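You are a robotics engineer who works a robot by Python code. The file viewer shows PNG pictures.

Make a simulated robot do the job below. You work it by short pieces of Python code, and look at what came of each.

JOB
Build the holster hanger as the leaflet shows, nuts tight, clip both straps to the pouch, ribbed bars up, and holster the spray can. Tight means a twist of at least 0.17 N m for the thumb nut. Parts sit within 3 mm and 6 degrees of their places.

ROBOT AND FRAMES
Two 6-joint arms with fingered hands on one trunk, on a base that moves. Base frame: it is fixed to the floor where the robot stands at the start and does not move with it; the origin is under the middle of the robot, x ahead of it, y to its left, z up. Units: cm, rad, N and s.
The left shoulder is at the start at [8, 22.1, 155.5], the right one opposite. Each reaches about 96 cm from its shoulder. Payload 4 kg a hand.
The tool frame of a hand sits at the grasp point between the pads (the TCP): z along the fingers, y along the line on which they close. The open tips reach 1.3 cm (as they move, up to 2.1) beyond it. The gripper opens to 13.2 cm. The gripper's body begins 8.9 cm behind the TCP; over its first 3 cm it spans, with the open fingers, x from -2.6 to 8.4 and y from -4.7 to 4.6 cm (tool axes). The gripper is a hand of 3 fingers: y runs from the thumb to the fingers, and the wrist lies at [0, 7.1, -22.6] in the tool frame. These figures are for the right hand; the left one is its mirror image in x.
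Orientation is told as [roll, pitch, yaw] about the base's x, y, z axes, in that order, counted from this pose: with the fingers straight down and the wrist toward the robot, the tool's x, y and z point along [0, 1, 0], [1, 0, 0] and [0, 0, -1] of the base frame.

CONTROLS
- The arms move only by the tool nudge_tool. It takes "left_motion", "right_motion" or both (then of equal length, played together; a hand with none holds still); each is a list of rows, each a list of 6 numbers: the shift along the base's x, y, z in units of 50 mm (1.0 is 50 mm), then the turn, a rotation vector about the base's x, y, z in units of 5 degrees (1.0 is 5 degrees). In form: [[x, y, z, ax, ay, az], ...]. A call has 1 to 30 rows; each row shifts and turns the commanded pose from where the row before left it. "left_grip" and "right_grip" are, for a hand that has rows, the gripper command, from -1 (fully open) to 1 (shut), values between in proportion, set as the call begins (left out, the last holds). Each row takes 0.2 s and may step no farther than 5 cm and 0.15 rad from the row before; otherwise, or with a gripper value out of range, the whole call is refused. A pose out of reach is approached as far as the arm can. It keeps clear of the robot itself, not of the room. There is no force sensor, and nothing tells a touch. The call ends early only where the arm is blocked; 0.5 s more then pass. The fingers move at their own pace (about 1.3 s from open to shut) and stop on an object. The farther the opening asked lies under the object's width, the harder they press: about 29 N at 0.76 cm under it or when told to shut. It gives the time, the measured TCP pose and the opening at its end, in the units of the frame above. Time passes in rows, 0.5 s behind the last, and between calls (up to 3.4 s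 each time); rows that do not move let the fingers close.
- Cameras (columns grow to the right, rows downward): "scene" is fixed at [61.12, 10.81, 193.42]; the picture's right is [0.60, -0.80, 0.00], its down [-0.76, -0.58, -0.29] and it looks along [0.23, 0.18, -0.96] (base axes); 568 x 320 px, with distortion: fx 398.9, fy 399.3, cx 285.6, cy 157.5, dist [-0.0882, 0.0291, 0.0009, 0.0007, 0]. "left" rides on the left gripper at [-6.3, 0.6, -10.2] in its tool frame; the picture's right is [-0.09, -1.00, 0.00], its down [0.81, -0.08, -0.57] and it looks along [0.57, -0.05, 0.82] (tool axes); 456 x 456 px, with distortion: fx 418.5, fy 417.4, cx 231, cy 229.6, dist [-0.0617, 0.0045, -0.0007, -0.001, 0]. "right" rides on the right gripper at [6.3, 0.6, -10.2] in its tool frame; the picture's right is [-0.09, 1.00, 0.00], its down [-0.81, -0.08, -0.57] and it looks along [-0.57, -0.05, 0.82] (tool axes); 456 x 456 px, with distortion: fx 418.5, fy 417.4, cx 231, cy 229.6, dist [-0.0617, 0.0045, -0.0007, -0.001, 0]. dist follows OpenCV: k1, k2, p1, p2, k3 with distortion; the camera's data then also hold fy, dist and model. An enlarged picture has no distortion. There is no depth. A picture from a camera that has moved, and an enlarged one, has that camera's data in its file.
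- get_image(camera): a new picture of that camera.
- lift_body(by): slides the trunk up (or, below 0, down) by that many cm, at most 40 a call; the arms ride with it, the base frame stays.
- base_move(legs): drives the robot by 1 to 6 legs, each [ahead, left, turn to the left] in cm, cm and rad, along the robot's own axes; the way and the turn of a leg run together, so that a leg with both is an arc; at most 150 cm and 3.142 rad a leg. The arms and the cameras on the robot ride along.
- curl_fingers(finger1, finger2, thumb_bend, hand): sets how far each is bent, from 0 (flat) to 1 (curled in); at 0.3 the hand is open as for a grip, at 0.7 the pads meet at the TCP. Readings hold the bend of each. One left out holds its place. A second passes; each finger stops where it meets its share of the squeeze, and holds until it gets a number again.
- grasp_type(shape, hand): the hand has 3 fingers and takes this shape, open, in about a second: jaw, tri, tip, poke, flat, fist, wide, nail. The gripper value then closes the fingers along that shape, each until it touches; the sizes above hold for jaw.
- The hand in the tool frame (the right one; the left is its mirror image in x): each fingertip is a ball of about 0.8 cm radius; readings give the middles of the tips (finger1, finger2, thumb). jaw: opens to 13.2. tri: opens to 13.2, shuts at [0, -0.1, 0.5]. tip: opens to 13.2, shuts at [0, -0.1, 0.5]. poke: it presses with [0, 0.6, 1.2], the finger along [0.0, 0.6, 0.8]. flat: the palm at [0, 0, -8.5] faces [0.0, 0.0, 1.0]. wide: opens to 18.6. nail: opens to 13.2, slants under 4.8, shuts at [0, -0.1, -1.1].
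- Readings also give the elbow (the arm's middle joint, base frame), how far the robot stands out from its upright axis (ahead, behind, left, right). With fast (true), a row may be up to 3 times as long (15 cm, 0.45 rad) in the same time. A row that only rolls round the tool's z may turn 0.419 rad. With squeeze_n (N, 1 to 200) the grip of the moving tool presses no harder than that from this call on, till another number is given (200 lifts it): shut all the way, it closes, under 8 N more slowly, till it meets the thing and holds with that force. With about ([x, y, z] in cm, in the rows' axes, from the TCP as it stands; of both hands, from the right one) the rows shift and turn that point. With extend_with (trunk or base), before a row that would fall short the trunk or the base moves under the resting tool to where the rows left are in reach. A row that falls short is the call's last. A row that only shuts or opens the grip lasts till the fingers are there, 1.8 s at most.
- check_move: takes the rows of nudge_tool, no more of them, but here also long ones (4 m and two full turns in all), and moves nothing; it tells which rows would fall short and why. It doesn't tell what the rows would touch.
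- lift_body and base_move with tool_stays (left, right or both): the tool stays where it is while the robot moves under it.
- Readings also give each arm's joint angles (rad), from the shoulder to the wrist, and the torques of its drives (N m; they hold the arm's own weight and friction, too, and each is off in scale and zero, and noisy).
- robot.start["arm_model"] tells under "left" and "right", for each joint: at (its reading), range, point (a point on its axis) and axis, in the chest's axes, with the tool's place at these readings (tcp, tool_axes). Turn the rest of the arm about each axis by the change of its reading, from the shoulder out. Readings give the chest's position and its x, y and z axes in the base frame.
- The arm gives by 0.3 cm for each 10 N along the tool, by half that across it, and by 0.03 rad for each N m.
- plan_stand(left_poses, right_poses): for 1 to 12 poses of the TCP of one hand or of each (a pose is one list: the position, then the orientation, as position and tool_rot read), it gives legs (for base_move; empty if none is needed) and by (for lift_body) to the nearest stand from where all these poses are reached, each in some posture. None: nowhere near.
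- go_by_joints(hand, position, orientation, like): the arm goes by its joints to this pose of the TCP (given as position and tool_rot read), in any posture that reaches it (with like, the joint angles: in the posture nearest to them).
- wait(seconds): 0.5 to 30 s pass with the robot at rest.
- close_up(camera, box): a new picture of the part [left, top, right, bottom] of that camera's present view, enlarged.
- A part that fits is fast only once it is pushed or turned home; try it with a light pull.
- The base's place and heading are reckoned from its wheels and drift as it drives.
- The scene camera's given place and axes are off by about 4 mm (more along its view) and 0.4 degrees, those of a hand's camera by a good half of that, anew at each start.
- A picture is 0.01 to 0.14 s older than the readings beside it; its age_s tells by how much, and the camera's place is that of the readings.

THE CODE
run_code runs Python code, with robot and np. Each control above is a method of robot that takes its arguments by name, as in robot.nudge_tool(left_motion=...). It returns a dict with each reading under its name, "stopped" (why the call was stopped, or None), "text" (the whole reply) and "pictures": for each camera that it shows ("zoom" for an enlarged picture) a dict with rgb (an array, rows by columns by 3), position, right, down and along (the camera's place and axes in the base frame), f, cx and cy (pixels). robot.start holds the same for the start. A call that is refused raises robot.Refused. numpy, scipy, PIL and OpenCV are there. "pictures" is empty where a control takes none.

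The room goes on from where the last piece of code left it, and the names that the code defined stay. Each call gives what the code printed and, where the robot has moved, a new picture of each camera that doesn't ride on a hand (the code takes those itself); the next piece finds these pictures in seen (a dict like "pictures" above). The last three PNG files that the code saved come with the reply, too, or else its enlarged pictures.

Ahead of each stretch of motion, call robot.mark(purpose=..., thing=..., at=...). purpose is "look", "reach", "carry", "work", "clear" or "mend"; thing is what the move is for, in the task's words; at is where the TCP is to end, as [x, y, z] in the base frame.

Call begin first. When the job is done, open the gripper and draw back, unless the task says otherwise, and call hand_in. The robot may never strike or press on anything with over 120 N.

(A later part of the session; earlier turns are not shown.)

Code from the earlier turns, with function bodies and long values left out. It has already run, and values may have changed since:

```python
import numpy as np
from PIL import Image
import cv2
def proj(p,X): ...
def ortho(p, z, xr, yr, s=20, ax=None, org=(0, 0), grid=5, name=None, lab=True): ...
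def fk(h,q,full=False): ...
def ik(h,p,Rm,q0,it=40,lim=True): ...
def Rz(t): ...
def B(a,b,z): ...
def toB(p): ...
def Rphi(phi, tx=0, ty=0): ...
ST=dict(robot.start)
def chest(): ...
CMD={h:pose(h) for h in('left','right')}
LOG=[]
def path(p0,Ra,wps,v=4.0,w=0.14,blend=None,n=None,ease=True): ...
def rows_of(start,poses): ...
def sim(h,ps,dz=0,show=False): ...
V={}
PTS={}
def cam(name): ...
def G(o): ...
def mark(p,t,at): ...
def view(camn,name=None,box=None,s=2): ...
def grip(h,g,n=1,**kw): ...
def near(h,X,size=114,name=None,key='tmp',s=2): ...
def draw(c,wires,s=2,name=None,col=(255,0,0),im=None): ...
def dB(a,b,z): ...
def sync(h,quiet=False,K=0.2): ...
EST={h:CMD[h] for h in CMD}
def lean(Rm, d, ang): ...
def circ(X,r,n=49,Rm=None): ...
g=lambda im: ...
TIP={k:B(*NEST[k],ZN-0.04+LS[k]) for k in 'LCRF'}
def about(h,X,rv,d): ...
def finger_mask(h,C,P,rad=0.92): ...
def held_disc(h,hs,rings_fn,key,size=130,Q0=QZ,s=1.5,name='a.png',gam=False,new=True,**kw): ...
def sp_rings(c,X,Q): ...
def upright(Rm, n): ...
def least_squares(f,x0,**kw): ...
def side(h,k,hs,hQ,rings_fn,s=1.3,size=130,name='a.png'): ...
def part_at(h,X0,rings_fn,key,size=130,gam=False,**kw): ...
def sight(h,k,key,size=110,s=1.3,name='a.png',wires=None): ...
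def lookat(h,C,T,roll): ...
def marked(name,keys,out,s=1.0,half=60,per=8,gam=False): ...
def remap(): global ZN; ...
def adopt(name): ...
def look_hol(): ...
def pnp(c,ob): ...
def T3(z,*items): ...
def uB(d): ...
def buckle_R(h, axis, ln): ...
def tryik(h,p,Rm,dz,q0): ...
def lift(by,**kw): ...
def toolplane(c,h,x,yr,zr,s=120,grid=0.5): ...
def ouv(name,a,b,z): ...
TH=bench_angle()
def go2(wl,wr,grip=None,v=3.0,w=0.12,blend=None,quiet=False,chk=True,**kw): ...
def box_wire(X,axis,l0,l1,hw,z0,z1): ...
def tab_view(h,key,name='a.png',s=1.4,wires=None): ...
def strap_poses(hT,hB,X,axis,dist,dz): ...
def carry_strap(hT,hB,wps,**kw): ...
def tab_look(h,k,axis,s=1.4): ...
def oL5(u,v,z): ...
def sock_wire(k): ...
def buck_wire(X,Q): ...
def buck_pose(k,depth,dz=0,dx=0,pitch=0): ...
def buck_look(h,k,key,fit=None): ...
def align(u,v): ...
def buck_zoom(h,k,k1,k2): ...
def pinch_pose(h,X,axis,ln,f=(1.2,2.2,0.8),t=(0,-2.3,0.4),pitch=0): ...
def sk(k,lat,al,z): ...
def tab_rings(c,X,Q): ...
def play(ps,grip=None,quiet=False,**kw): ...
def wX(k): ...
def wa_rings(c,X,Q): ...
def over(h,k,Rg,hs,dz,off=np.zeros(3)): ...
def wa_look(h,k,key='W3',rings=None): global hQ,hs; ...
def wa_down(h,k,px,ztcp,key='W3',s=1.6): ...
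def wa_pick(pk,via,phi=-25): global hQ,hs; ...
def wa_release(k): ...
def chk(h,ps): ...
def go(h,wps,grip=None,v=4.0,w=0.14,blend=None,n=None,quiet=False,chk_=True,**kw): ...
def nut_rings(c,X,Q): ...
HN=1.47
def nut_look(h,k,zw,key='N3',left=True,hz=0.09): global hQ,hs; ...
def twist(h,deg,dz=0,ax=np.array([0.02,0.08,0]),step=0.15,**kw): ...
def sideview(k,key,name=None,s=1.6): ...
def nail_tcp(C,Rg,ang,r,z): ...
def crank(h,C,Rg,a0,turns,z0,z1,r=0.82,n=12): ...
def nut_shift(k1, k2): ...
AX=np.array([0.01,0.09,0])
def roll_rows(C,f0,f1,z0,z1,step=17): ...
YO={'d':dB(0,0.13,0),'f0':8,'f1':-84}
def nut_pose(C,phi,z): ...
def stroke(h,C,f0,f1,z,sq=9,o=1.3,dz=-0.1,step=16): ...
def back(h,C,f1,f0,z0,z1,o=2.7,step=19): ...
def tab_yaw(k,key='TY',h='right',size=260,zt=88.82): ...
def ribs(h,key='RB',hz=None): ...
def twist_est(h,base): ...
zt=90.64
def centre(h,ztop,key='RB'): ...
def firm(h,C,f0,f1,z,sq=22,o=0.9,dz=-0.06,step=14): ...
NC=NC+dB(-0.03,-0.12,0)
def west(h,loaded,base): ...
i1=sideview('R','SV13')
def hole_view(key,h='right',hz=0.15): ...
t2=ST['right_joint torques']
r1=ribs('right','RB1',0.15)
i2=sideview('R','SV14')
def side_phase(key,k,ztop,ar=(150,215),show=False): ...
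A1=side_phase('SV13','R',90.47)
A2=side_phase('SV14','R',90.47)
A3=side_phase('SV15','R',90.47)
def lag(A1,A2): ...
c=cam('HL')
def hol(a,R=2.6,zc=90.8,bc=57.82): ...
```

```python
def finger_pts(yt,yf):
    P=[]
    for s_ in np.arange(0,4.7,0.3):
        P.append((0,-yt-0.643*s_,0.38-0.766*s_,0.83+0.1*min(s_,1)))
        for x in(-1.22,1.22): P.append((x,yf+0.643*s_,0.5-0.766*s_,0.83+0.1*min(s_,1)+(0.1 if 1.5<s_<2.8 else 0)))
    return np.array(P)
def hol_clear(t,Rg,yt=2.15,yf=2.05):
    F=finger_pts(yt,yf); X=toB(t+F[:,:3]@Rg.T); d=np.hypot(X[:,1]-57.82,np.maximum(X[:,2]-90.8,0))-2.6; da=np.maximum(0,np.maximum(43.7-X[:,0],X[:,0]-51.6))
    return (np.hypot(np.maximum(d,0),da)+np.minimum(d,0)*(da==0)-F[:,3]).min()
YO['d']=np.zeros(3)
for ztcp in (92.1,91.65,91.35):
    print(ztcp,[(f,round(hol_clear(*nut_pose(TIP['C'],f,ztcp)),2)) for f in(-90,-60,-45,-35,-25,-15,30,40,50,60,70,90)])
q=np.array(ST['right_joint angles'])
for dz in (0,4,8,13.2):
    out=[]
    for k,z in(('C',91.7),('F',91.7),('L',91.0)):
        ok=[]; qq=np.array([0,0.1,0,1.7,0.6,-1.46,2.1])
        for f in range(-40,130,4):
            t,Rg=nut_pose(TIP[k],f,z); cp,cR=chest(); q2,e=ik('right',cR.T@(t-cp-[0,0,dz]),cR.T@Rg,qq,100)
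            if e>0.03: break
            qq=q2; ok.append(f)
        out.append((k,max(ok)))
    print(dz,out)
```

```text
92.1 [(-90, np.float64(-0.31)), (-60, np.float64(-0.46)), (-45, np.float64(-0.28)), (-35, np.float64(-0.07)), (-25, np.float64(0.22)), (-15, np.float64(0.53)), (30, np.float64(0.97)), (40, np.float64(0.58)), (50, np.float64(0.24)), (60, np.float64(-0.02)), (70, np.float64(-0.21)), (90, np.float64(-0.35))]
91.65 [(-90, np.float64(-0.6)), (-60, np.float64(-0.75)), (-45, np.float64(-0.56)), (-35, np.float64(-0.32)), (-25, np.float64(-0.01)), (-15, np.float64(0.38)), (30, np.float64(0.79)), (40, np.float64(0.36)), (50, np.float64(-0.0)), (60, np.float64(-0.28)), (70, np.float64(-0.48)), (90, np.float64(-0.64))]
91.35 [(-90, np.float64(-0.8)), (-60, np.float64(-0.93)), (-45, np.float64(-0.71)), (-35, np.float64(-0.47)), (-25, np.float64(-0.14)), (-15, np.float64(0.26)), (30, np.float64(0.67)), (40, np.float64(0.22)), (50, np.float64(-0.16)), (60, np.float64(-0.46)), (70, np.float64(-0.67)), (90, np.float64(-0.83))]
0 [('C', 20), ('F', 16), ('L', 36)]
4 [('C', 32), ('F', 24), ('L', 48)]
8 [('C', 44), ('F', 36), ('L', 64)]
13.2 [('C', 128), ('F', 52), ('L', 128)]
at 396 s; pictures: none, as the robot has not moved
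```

```python
def hand_pts(yt=2.4,yf=2.3,h='right'):
    P=[tuple(x) for x in finger_pts(yt,yf)]
    for z in(-8.9,-12):
        for x,y in[(-2.6,-4.7),(-2.6,4.6),(8.4,-2),(8.4,2.5),(2.6,-4.7),(2.6,4.6)]: P.append((x,y,z,0))
    for s_ in np.linspace(0,1,5): P.append((0,7.1*s_,-14.1-8.5*s_,4.6+1.4*s_))
    P=np.array(P)
    if h=='left': P[:,0]*=-1
    return P
HP=hand_pts(); cp,cR=chest(); N4=PTS['n4']
for dz in (0,5,9):
    for f in (90,100,110,120,130):
        row=[]
        for ln,ld in((0,180),(5,180),(8,180),(8,200)):
            Rg=lean(Rphi(f),ld,ln); t=N4+[0,0,0.15]-Rg@np.array([0,0.15,0]); X=toB(t+HP[:,:3]@Rg.T); cl=94.6-(X[:,0]+HP[:,3]).max()
            best=min((ik('right',cR.T@(t-cp-[0,0,dz]),cR.T@Rg,np.array([0.7,0.6,0,0.9,q5,-1.7,q7]),150) for q5,q7 in((-0.6,-1.2),(-0.6,-2))),key=lambda r:r[1])
            zb=toB(t+np.array([[1.22,1.65,.5],[-1.22,1.65,.5],[0,-1.9,.38]])@Rg.T)[:,2]
            row.append('%d/%d cl%.1f e%.2f q6 %.2f sp%.2f'%(ln,ld,cl,best[1],best[0][5],zb.max()-zb.min()))
        print(dz,f,row)
for k in('n2','n3'):
    for f in(-30,-50,-70): print(k,f,tryik('right',PTS[k]+[0,0,0.1],Rphi(f),13.2,np.array([0.3,0.3,0,1.2,0.6,-1.4,2.0])))
c=cam('REF'); ortho(c,85.9,(78,100),(52,80),s=30,ax=TH,grid=2,name='a.png');
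```

```text
0 90 ['0/180 cl-0.9 e4.04 q6 -1.92 sp0.12', '5/180 cl1.0 e3.19 q6 -1.89 sp0.23', '8/180 cl2.2 e2.74 q6 -1.87 sp0.34', '8/200 cl2.0 e1.82 q6 -1.83 sp0.32']
0 100 ['0/180 cl0.3 e3.42 q6 -1.86 sp0.12', '5/180 cl1.7 e2.63 q6 -1.83 sp0.28', '8/180 cl2.4 e2.22 q6 -1.82 sp0.37', '8/200 cl2.3 e1.08 q6 -1.81 sp0.33']
0 110 ['0/180 cl0.4 e2.65 q6 -1.78 sp0.12', '5/180 cl1.6 e1.94 q6 -1.76 sp0.33', '8/180 cl2.2 e1.57 q6 -1.75 sp0.45', '8/200 cl2.1 e0.37 q6 -1.76 sp0.34']
0 120 ['0/180 cl0.4 e1.78 q6 -1.69 sp0.12', '5/180 cl1.2 e1.03 q6 -1.65 sp0.37', '8/180 cl1.7 e0.63 q6 -1.50 sp0.51', '8/200 cl1.6 e0.00 q6 -1.61 sp0.37']
0 130 ['0/180 cl-0.1 e0.57 q6 -1.33 sp0.12', '5/180 cl0.7 e0.00 q6 -1.52 sp0.40', '8/180 cl1.1 e0.00 q6 -1.56 sp0.57', '8/200 cl1.0 e0.00 q6 -1.58 sp0.45']
5 90 ['0/180 cl-0.9 e6.30 q6 -1.89 sp0.12', '5/180 cl1.0 e5.62 q6 -1.84 sp0.23', '8/180 cl2.2 e5.20 q6 -1.82 sp0.34', '8/200 cl2.0 e4.28 q6 -1.78 sp0.32']
5 100 ['0/180 cl0.3 e5.68 q6 -1.83 sp0.12', '5/180 cl1.7 e4.40 q6 -1.82 sp0.28', '8/180 cl2.4 e4.72 q6 -1.77 sp0.37', '8/200 cl2.3 e3.80 q6 -1.72 sp0.33']
5 110 ['0/180 cl0.4 e4.93 q6 -1.75 sp0.12', '5/180 cl1.6 e3.28 q6 -1.69 sp0.33', '8/180 cl2.2 e4.11 q6 -1.70 sp0.45', '8/200 cl2.1 e3.19 q6 -1.65 sp0.34']
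5 120 ['0/180 cl0.4 e4.11 q6 -1.66 sp0.12', '5/180 cl1.2 e3.67 q6 -1.62 sp0.37', '8/180 cl1.7 e3.37 q6 -1.62 sp0.51', '8/200 cl1.6 e2.46 q6 -1.57 sp0.37']
5 130 ['0/180 cl-0.1 e3.24 q6 -1.55 sp0.12', '5/180 cl0.7 e2.44 q6 -1.58 sp0.40', '8/180 cl1.1 e2.54 q6 -1.53 sp0.57', '8/200 cl1.0 e1.65 q6 -1.48 sp0.45']
9 90 ['0/180 cl-0.9 e8.53 q6 -1.83 sp0.12', '5/180 cl1.0 e7.55 q6 -1.83 sp0.23', '8/180 cl2.2 e7.00 q6 -1.84 sp0.34', '8/200 cl2.0 e5.46 q6 -1.76 sp0.32']
9 100 ['0/180 cl0.3 e7.95 q6 -1.77 sp0.12', '5/180 cl1.7 e7.04 q6 -1.77 sp0.28', '8/180 cl2.4 e6.53 q6 -1.78 sp0.37', '8/200 cl2.3 e5.54 q6 -1.74 sp0.33']
9 110 ['0/180 cl0.4 e7.25 q6 -1.69 sp0.12', '5/180 cl1.6 e6.40 q6 -1.70 sp0.33', '8/180 cl2.2 e5.94 q6 -1.71 sp0.45', '8/200 cl2.1 e4.93 q6 -1.67 sp0.34']
9 120 ['0/180 cl0.4 e6.45 q6 -1.60 sp0.12', '5/180 cl1.2 e5.68 q6 -1.61 sp0.37', '8/180 cl1.7 e5.26 q6 -1.63 sp0.51', '8/200 cl1.6 e4.23 q6 -1.59 sp0.37']
9 130 ['0/180 cl-0.1 e5.56 q6 -1.50 sp0.12', '5/180 cl0.7 e4.91 q6 -1.51 sp0.40', '8/180 cl1.1 e4.50 q6 -1.53 sp0.57', '8/200 cl1.0 e3.55 q6 -1.50 sp0.45']
n2 -30 (array([ 0.36,  0.31,  0.  ,  0.98,  0.71, -1.37,  1.37]), np.float64(0.0))
n2 -50 (array([ 0.35,  0.23,  0.  ,  1.09,  0.72, -1.16,  1.67]), np.float64(0.0))
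n2 -70 (array([ 0.32,  0.16,  0.  ,  1.18,  0.64, -0.95,  2.01]), np.float64(0.0))
n3 -30 (array([ 0.58,  0.61,  0.  ,  0.48,  0.69, -1.35,  1.08]), np.float64(0.0))
n3 -50 (array([ 0.58,  0.46,  0.  ,  0.74,  0.75, -1.22,  1.41]), np.float64(0.0))
n3 -70 (array([ 0.57,  0.36,  0.  ,  0.89,  0.73, -1.03,  1.73]), np.float64(0.0))
at 396 s; pictures: a.png
```

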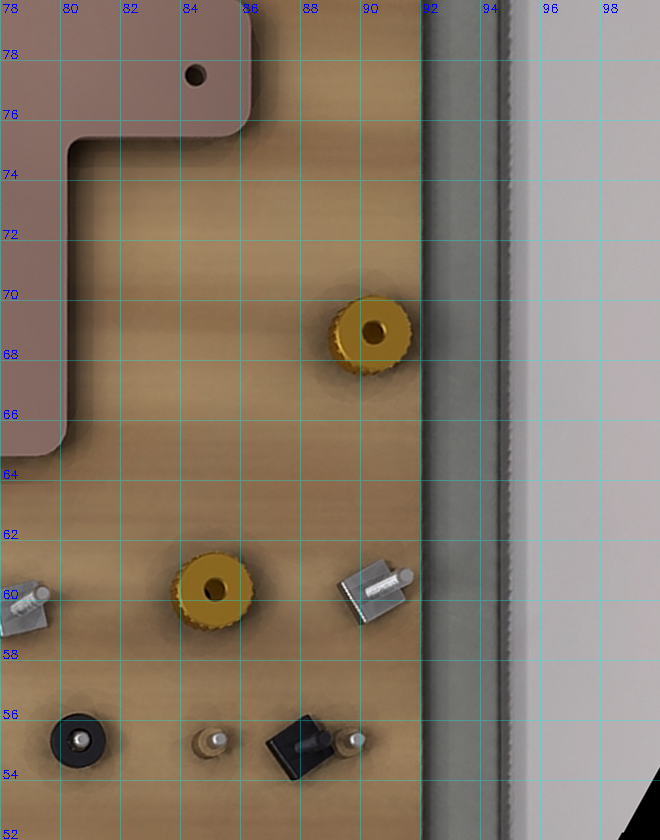

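```python
def jpath(h,qa,qb,n):
    cp,cR=chest(); out=[]
    for u in np.linspace(0,1,n+1)[1:]:
        x,Rx=fk(h,qa+(qb-qa)*u); out.append((cp+cR@x,cR@Rx))
    return out
def solve(h,p,Rm,q0):
    cp,cR=chest(); q,e=ik(h,cR.T@(p-cp),cR.T@Rm,np.array(q0,float),200); assert e<0.05,e; return q
def extent(ps,h='right',HPt=None):
    HPt=hand_pts(h=h) if HPt is None else HPt
    X=np.array([toB(p+HPt[:,:3]@Rm.T) for p,Rm in ps]); r=HPt[:,3]
    return 'a %.1f..%.1f b %.1f..%.1f zmin %.1f'%((X[...,0]-r).min(),(X[...,0]+r).max(),(X[...,1]-r).min(),(X[...,1]+r).max(),(X[...,2]-r).min())
R4=lean(Rphi(127),212,8); X4=PTS['n4']+dB(0.0,0.12,-0.04); t4=X4+[0,0,0.2]-R4@np.array([0,0.15,0])
p,Rg=CMD['right']; qn=np.array(ST['right_joint angles'])
pa=p+dB(1.0,-0.3,5.0); Ra=Rphi(-78); qa=solve('right',pa,Ra,qn)
pb=t4+dB(-4.5,-1.5,5.5); Rb=lean(Rphi(122),212,14); qb=solve('right',pb,Rb,[0.6,0.5,0,1.0,-0.7,-1.6,-1.4]); print(qa,qb)
mid=jpath('right',qa,qb,14)
for m in mid: print(toB(m[0]),toB(m[1][:,2]))
hov=t4-R4[:,2]*2.0
wps=[(p+[0,0,1.9],Rg,1.3),(pa,Ra,2.5)]+mid+[(hov,R4,2.0)]
ps=path(*CMD['right'],wps,v=4.5,w=0.30); print(len(ps),extent(ps[3:])); sim('right',ps)
print(robot.check_move(right_motion=rows_of(CMD['right'],ps))['text'])
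```

```text
[-0.049  0.041  0.     1.932  0.224 -1.314  2.818] [ 0.233  0.535  0.     1.161 -0.731 -1.878 -1.048]
[62.392 63.251 94.993] [ 0.224 -0.02  -0.974]
[66.996 64.023 95.121] [ 0.423 -0.015 -0.906]
[71.118 65.055 95.753] [ 0.585  0.016 -0.811]
[74.648 66.34  96.638] [ 0.704  0.074 -0.706]
[77.541 67.815 97.525] [ 0.777  0.153 -0.611]
[79.811 69.364 98.201] [ 0.806  0.244 -0.539]
[81.52  70.832 98.51 ] [ 0.796  0.337 -0.502]
[82.755 72.042 98.379] [ 0.754  0.419 -0.506]
[83.617 72.814 97.821] [ 0.687  0.476 -0.549]
[84.202 72.997 96.933] [ 0.604  0.496 -0.624]
[84.591 72.485 95.879] [ 0.51   0.473 -0.719]
[84.849 71.238 94.87 ] [ 0.41   0.401 -0.819]
[85.019 69.289 94.131] [ 0.307  0.284 -0.908]
[85.131 66.745 93.875] [ 0.205  0.128 -0.97 ]
21 a 53.3..93.2 b 50.4..78.1 zmin 88.8
sim right rows 21 worst 0.01 margin 0.01 jump 0.30 q [ 0.304  0.724  0.     0.74  -0.694 -1.675 -1.079]
every row is in reach
right fingertips at the last pose, as now bent (base frame): [[109.9, 18.1, 89.9], [112.2, 18.8, 90.0], [111.6, 14.6, 90.1]]
at 396 s; pictures: scene
```

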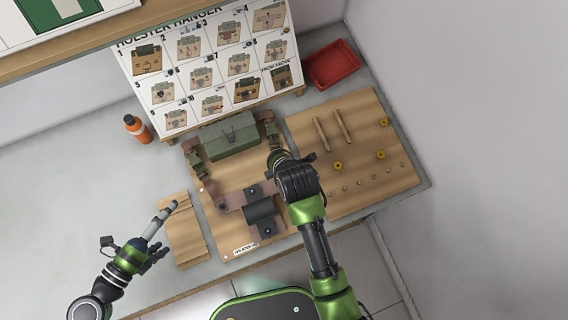

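```python
ps=path(*CMD['right'],wps,v=4.5,w=0.25); print(len(ps),extent(ps[3:-4]),extent(ps[-4:]))
mark('reach','thumb nut',t4)
play({'right':ps},{'right':G(3.0)},quiet=True,fast=True); sync('right')
Xw,im=part_at('right',X4,nut_rings,'N1',size=150); print(toB(Xw),ST['right_fingertips']); Image.fromarray(np.hstack([im,cv2.resize(view('right')['rgb'],im.shape[:2])])).save('a.png')
```

```text
23 a 53.3..87.9 b 50.4..76.8 zmin 92.3 a 72.0..93.2 b 59.5..78.1 zmin 88.8
right at [89.413 68.137 90.363] phi 127.4 miss [0.067 0.173 0.056] (cam-tcp [-0.036  0.098 -0.245] ) rot [0.001 0.002 0.008] open 2.87 chest 145.33
rings shift [ 0.023 -0.313 -0.035] tilt [0. 0.] n 136 inl 0.93 [-0.003, -0.003, 0.002]
part off map by [ 0.172 -0.263 -0.035]
[89.717 68.107 88.135] [[1.25, 2.15, 0.49], [-1.25, 2.31, 0.52], [0.01, -2.3, 0.45]]
at 402 s; pictures: scene, a.png
```

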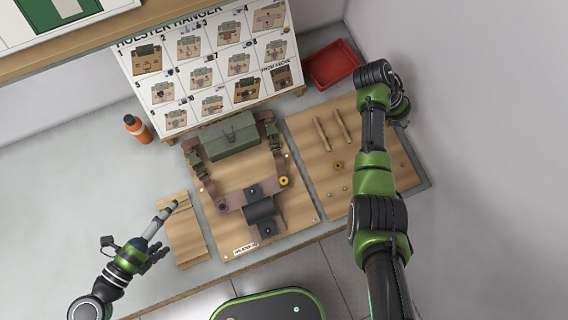

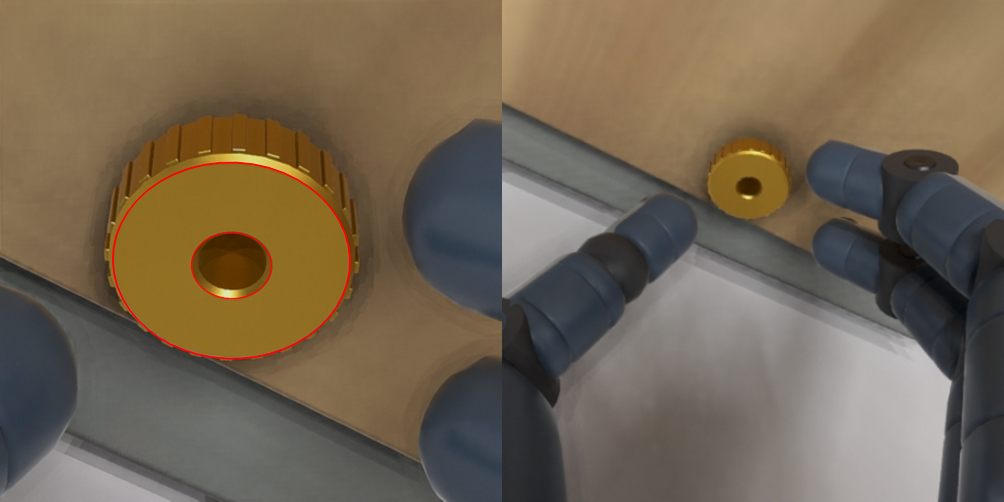

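```python
R4=CMD['right'][1]; balls=np.array([[1.22,1.65,.5],[-1.22,1.65,.5],[0,-1.9,.38]])@R4.T; print(balls[:,2])
cz=87.8-balls[:,2].min(); mid_=R4@np.array([0,0.12,0.45]); t=Xw-mid_; t[2]=cz; print(toB(t),cz+balls[:,2])
go('right',[(t+[0,0,1.1],R4),(t,R4)],v=0.8)
zoff=CMD['right'][0][2]-88.17
mark('carry','thumb nut',TIP['L'])
grip('right',G(1.4),3,squeeze_n=8)
go('right',[(t+dB(-0.3,0,1.3),R4)],v=0.7); print(ST['right_fingertips'])
p,Rm=EST['right']; Q0=Rm.T@Rz(0); h0=Rm.T@np.r_[mid_[:2],-zoff]; print(h0)
hs,hQ,im2=held_disc('right',h0,nut_rings,'N2',Q0=Q0,search=0.25,size=150,s=1.6)
print('tilt in world',toB(Rm@hQ[:,2]))
```

```text
[-0.683 -0.346 -0.354]
[89.737 67.978 88.483] [87.8   88.138 88.129]
right at [89.727 68.015 88.496] phi 127.4 miss [-0.05   0.185  0.065] (cam-tcp [ 0.019  0.073 -0.083] ) rot [0.    0.001 0.006] open 2.87 chest 145.33
open 1.65 bend [0.65, 0.65, 0.65] tips [[1.26, 1.74, 0.46], [-1.23, 1.78, 0.53], [-0.05, -1.59, 0.32]]
right at [89.438 67.991 89.79 ] phi 127.4 miss [0.008 0.064 0.032] (cam-tcp [ 0.091 -0.182  0.07 ] ) rot [0.    0.001 0.006] open 1.68 chest 145.33
[[1.22, 1.58, 0.5], [-1.23, 1.78, 0.53], [0.04, -1.65, 0.4]]
[-0.018  0.118  0.331]
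rings shift [0.026 0.127 0.06 ] tilt [-3.448 -2.428] n 110 inl 1.00 [-0.003, -0.003, 0.003]
in tool [-0.07   0.239  0.276] normal [-0.105  0.055 -0.993]
tilt in world [-0.066  0.032  0.997]
at 405 s; pictures: scene, a.png
```

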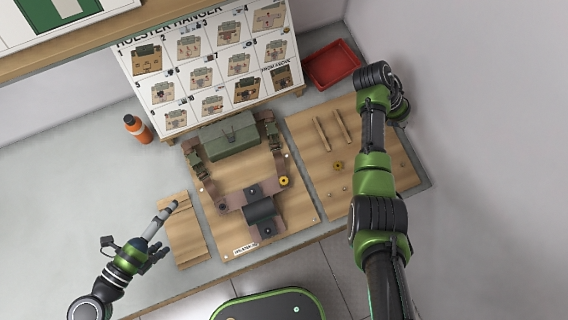

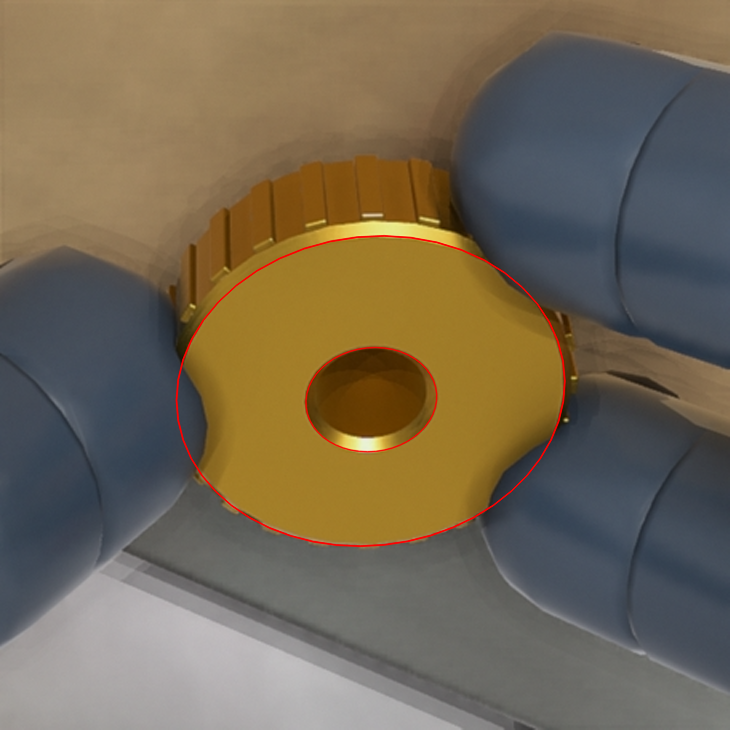

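```python
nrm=np.array([-0.11,0.03,-0.993]); nrm/=np.linalg.norm(nrm)
Rg=upright(Rphi(262),nrm); t=over('right','L',Rg,hs,HN+0.25)
p,Rm=CMD['right']
wps=[(p+dB(-3,-0.5,2.8),lean(Rphi(130),212,14),2.5),(B(72,66,95),lean(Rphi(175),250,10)),(B(56,65.5,95.8),lean(Rphi(215),260,8)),(B(44,64,95.8),upright(Rphi(252),nrm)),(t+[0,0,2.0],Rg,2.5),(t,Rg,0.9)]
ps=path(*CMD['right'],wps,v=4.5,w=0.145); print(len(ps),extent(ps[1:]),min(hol_clear(*x) for x in ps))
go('right',wps,v=4.5,w=0.145)
p,Rm=EST['right']; hs,hQ,im2=held_disc('right',hs,nut_rings,'N2',Q0=Rm.T,search=0.25,size=150,s=1.6)
X=p+Rm@hs; print(toB(X),'tilt',toB(Rm@hQ[:,2]),ST['right_fingertips'])
Wz=TIP['L'].copy(); Wz[2]=89.15
near('right',(X+Wz)/2+0.6*Rm[:,0],130,key='N4'); c=cam('N4'); c['rgb']=g(c['rgb'])
im=draw(c,[circ(X,1.185)],s=1.6); im=draw(c,[circ(Wz,0.84),circ(Wz,0.40),circ(TIP['L'],0.2)],s=1.6,col=(0,255,0),im=im)
sync('left',True,K=0); Image.fromarray(np.hstack([im,sideview('L','SL1')])).save('b.png')
```

```text
23 a 34.7..91.0 b 50.3..76.6 zmin 90.1 1.991570865374948
sim right rows 23 worst 0.01 margin 0.26 jump 0.19 q [-0.514  0.085  0.     1.779 -0.22  -1.225 -2.623]
right at [39.131 63.065 91.995] phi -97.9 miss [0.042 0.096 0.081] (cam-tcp [ 0.007  0.179 -0.16 ] ) rot [-0.001  0.003 -0.   ] open 1.66 chest 145.46
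rings shift [ 0.014  0.072 -0.039] tilt [-1.219  0.848] n 114 inl 0.98 [-0.003, -0.003, 0.004]
in tool [-0.098  0.171  0.316] normal [-0.114  0.005 -0.994]
[38.974 62.905 91.697] tilt [0.003 0.026 1.   ] [[1.22, 1.58, 0.5], [-1.21, 1.63, 0.46], [-0.01, -1.75, 0.42]]
at 411 s; pictures: scene, a.png, b.png
```

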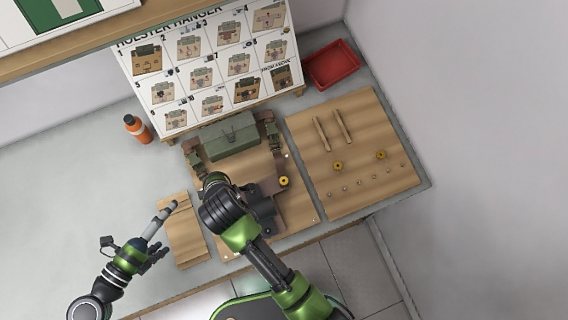

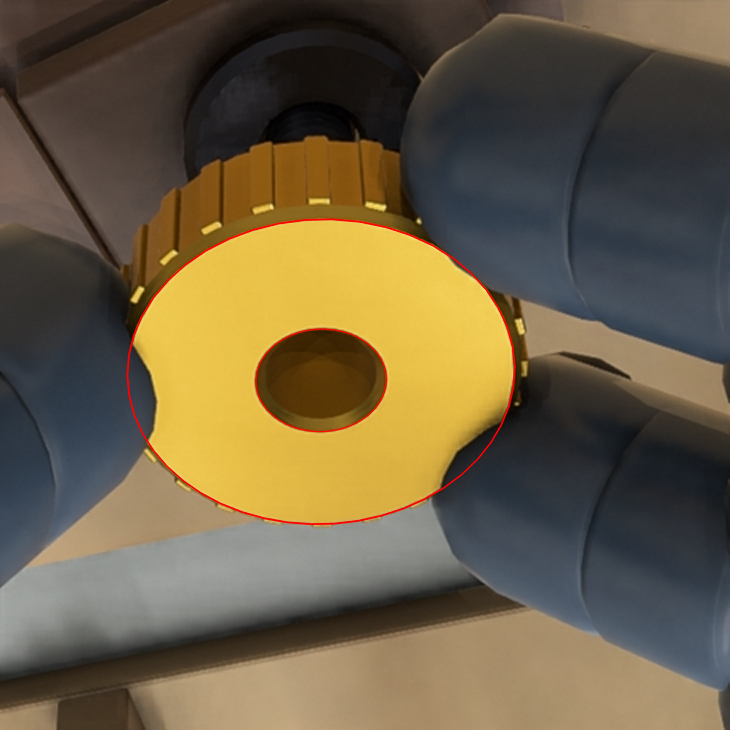

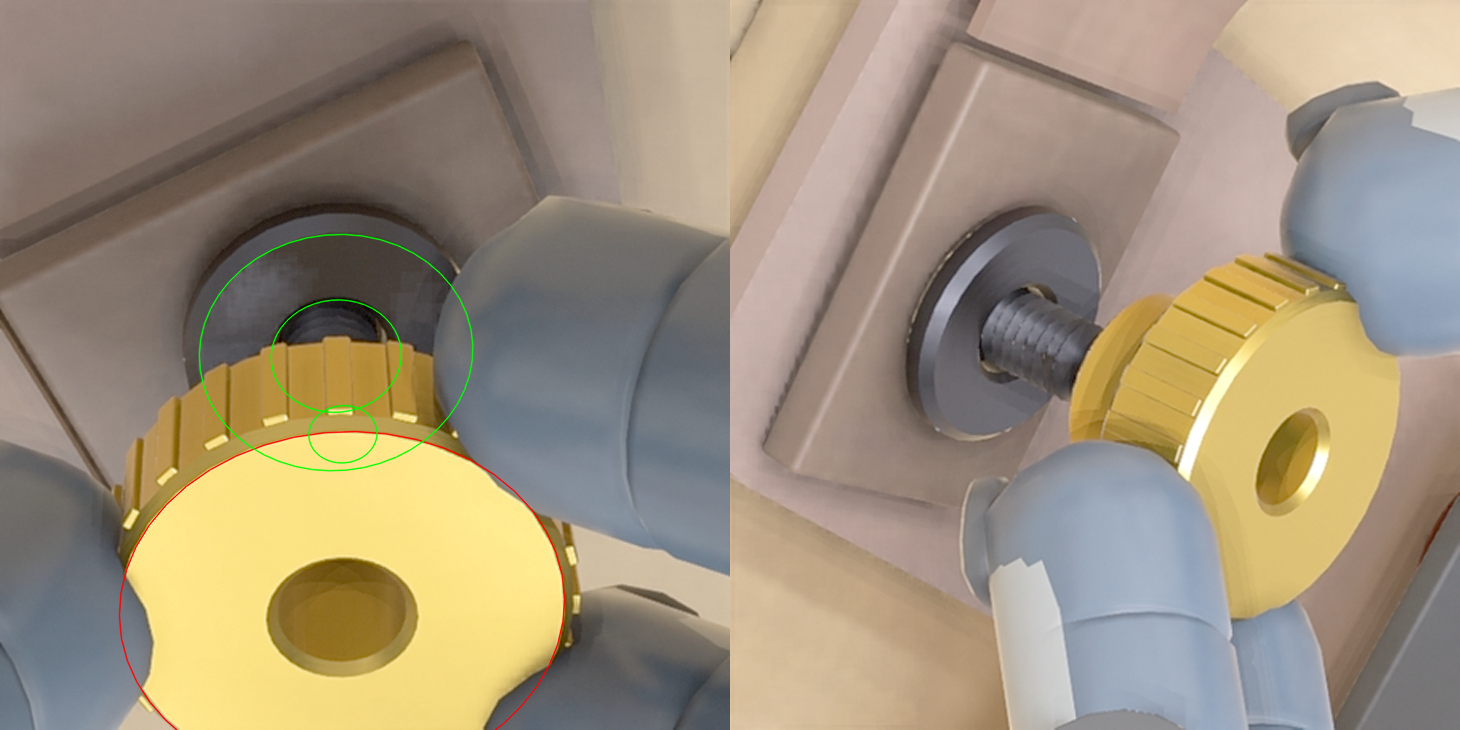

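```python
p,Rg=CMD['right']; t=p+dB(0.02,-0.03,-0.92)
mark('carry','thumb nut',t)
go('right',[(t,Rg)],v=0.3,blend=0); print(ST['right_joint torques'],ST['right_fingertips'])
i1=sideview('L','SL2')
Image.fromarray(i1).save('b.png')
p,Rm=EST['right']; hs,hQ,im2=held_disc('right',hs,nut_rings,'N2',Q0=Rm.T,search=0.15,size=150,s=1.3); print(toB(p+Rm@hs))
```

```text
right at [39.162 63.031 91.099] phi -98.0 miss [ 0.056 -0.021  0.12 ] (cam-tcp [ 0.196  0.026 -0.109] ) rot [-0.001  0.003 -0.   ] open 1.66 chest 145.46
[-1.44, 10.99, 1.04, 8.97, -0.3, 0.63, 0.45] [[1.22, 1.58, 0.5], [-1.21, 1.63, 0.46], [-0.02, -1.58, 0.38]]
rings shift [ 0.002 -0.015  0.035] tilt [-0.067  1.553] n 110 inl 1.00 [-0.003, -0.003, 0.004]
in tool [-0.091  0.183  0.28 ] normal [-0.092  0.014 -0.996]
[39.014 62.858 90.836]
at 412 s; pictures: scene, b.png, a.png
```

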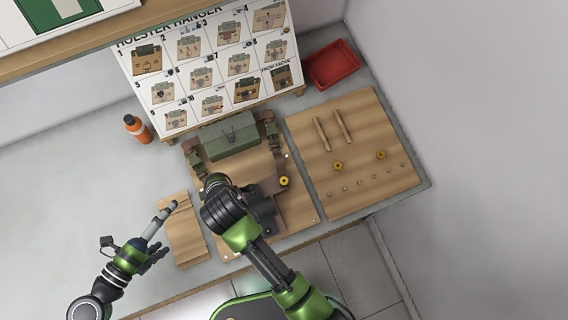

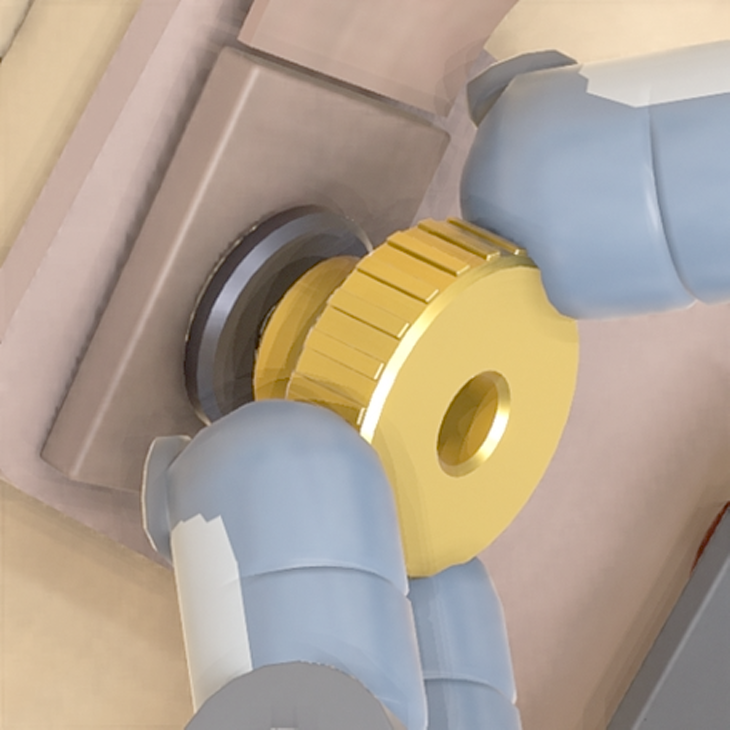

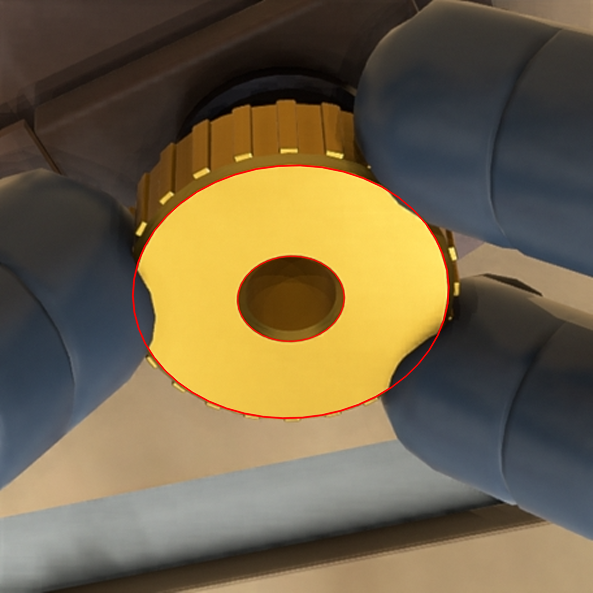

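```python
mark('work','thumb nut',CMD['right'][0])
twist('right',-72,-0.14,ax=hs.copy(),step=0.21)
i1=sideview('L','SL3'); Image.fromarray(i1).save('b.png')
print(robot.check_move(right_motion=[[0,0,0,0,0,0]])['text'][:50])
```

```text
sim right rows 6 worst 0.01 margin 0.17 jump 0.24 q [-0.641  0.223  0.     1.567 -0.694 -1.835 -1.418]
right at [39.225 62.772 90.959] phi -169.9 miss [-0.087 -0.041  0.092] (cam-tcp [-0.052 -0.054  0.021] ) rot [ 0. -0. -0.] open 1.66 chest 145.46
torq [-0.31, 13.2, -0.13, 7.67, -0.26, 0.0, 0.5] tips [[1.24, 1.54, 0.46], [-1.21, 1.63, 0.46], [-0.02, -1.58, 0.38]]
every row is in reach
right fingertips at the last
at 414 s; pictures: scene, b.png
```

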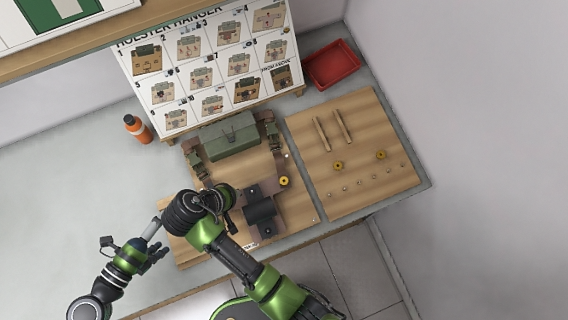

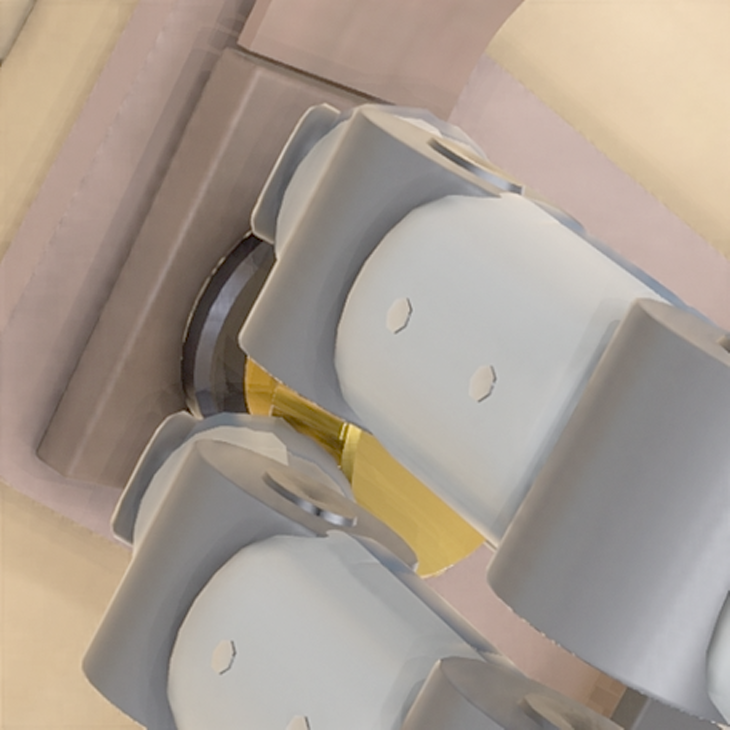

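```python
YO['d']=np.zeros(3); NC=B(39.0,62.83,90.75)
t,Rn=nut_pose(NC,190,91.25)
p,Rg=CMD['right']
go('right',[(p+[0,0,0.05],Rg,0.05),(t,Rn,0.4)],grip=G(3.4),blend=0)
print(ST['trunk travel left (down, up)'])
lift(ST['trunk travel left (down, up)'][1]-0.1,tool_stays='both')
print(ST['right_joint angles'],[l for l in ST if 'allow' in l],ST.get("right joints allow a turn about the tool's z of"))
X=centre('right',90.75); print(X); Image.fromarray(V['RB']['rgb']).save('a.png')
ps=roll_rows(NC,190,-62,91.2,91.2,16); sim('right',ps,show=False); print(min(hol_clear(*x) for x in ps)); print(robot.check_move(right_motion=rows_of(CMD['right'],ps))['text'])
```

```text
right at [39.088 62.873 91.252] phi -169.9 miss [0.005 0.088 0.01 ] (cam-tcp [ 0.081  0.131 -0.1  ] ) rot [-0.001 -0.001  0.002] open 3.4 chest 145.54
[-70.6, 13.4]
lift 13.110000000000014 None
left at [ 26.048  60.618 100.502] phi -143.3 miss [-0.095 -0.019 -0.01 ] (cam-tcp [0.101 0.02  0.014] ) rot [-0.002 -0.002  0.001] open 13.14 chest 158.65
right at [39.076 62.949 91.249] phi -170.0 miss [-0.023  0.152 -0.007] (cam-tcp [-0.093 -0.07   0.071] ) rot [-0.002 -0.001  0.001] open 3.4 chest 158.65
[-0.648, 0.335, 0.0, 1.033, -0.665, -1.597, -1.22] ["left joints allow a turn about the tool's z of", "right joints allow a turn about the tool's z of"] [0.175, -1.571]
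[0.003 0.1   0.499]
sim right rows 16 worst 0.01 margin 0.10 jump 0.42 q [-0.475  0.085  0.     1.362  0.181 -0.769  2.862]
0.4956865434932285
every row is in reach
right fingertips at the last pose, as now bent (base frame): [[65.7, 33.6, 90.7], [63.3, 33.7, 90.7], [64.6, 38.8, 90.8]]
at 418 s; pictures: scene, a.png
```

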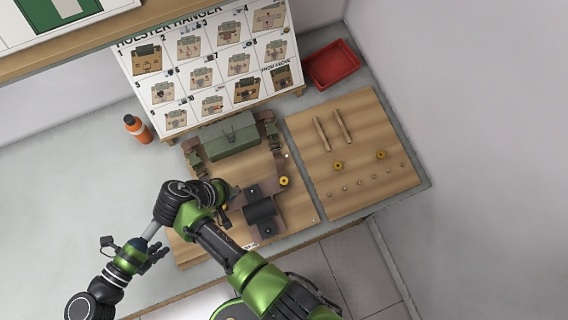

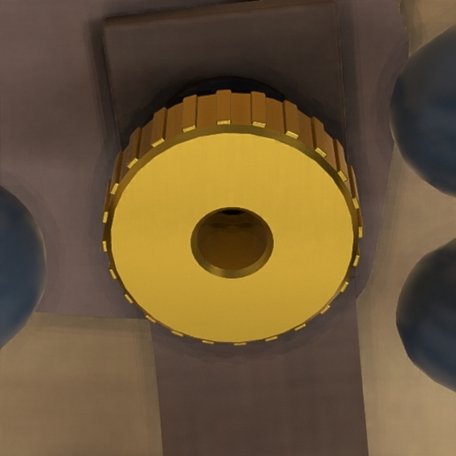

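```python
NC=B(38.99,62.83,90.75)
OFF={'f':[-62,10,100,190,280],'a':[0,0,0,0,0],'b':[0.12,0,0.03,0.1,0.06]}
def nut_pose(C,phi,z):
    Rg=Rphi(phi); t=C-Rg@AX+dB(np.interp(phi,OFF['f'],OFF['a']),np.interp(phi,OFF['f'],OFF['b']),0); t[2]=z; return t,Rg
z=91.2
mark('work','thumb nut',nut_pose(NC,-62,z)[0])
play({'right':[nut_pose(NC,190,z)]+roll_rows(NC,190,-62,z,z-0.12,15)},{'right':G(1.3)},quiet=True,fast=True,squeeze_n=9); sync('right',K=0)
print(ST['right_fingertips'],ST['right_joint torques'])
X=centre('right',90.68); print(X)
sync('left',True,K=0); i2=sideview('L','SL4'); Image.fromarray(np.hstack([i2,cv2.resize(V['RB']['rgb'],i2.shape[:2])])).save('b.png')
```

```text
right at [38.939 63.025 91.08 ] phi -61.8 miss [0.002 0.071 0.016] (cam-tcp [ 0.107  0.089 -0.029] ) rot [0.005 0.001 0.005] open 1.78 chest 158.63
[[1.19, 1.66, 0.55], [-1.19, 1.62, 0.54], [-0.04, -1.58, 0.36]] [-1.67, 11.73, 0.39, 9.78, -0.09, 0.75, 0.45]
[-0.054  0.192  0.4  ]
at 422 s; pictures: scene, b.png
```

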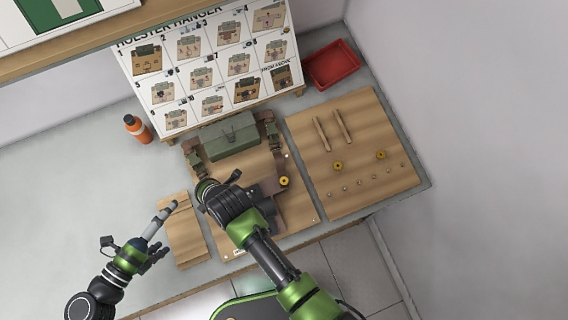

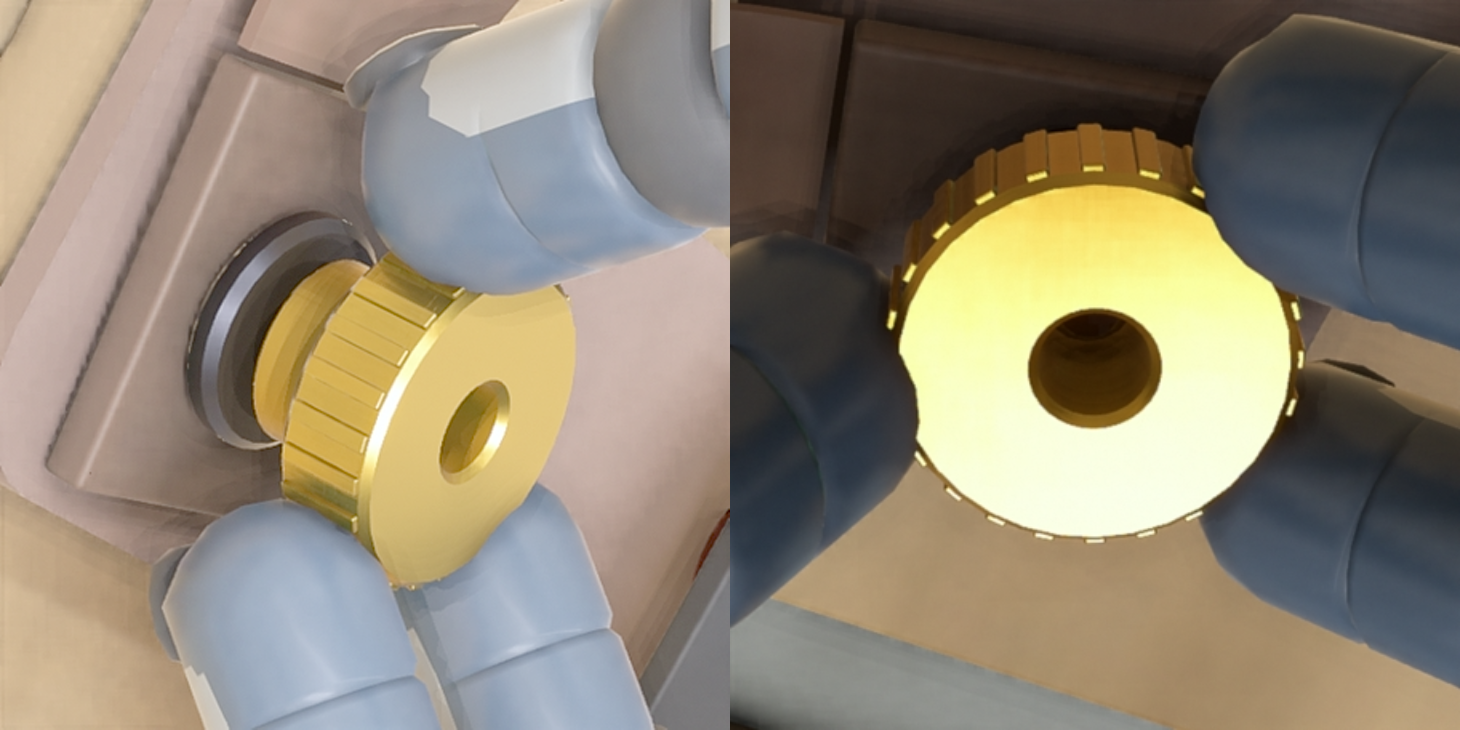

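```python
for i in range(3):
    z-=0.085
    back('right',NC,-62,278,z-0.03,z,o=2.9,step=19)
    X=centre('right',90.7-0.095*i)
    print(X.round(2),stroke('right',NC,278,-62,z,dz=-0.12,step=16))
X=centre('right',90.4); print(X)
i3=sideview('L','SL5'); Image.fromarray(np.hstack([i3,cv2.resize(V['RB']['rgb'],i2.shape[:2])])).save('b.png')
lastside='SL5'; tab_yaw('L')
```

```text
[-0.22 -0.04  0.42] t 432.5 tq [9.57, 0.18, 0.58, 0.55] op 1.79 miss [ 0.06 -0.08 -0.23]
[-0.18  0.12  0.43] t 442.9 tq [9.5, 0.02, 0.95, 0.38] op 1.83 miss [-0.16  0.09 -0.13]
[-0.28  0.05  0.44] t 453.1 tq [9.11, -0.37, 0.81, 0.24] op 1.81 miss [ 0.02 -0.09 -0.36]
[-0.351  0.111  0.425]
at 453 s; pictures: scene, b.png, a.png
```

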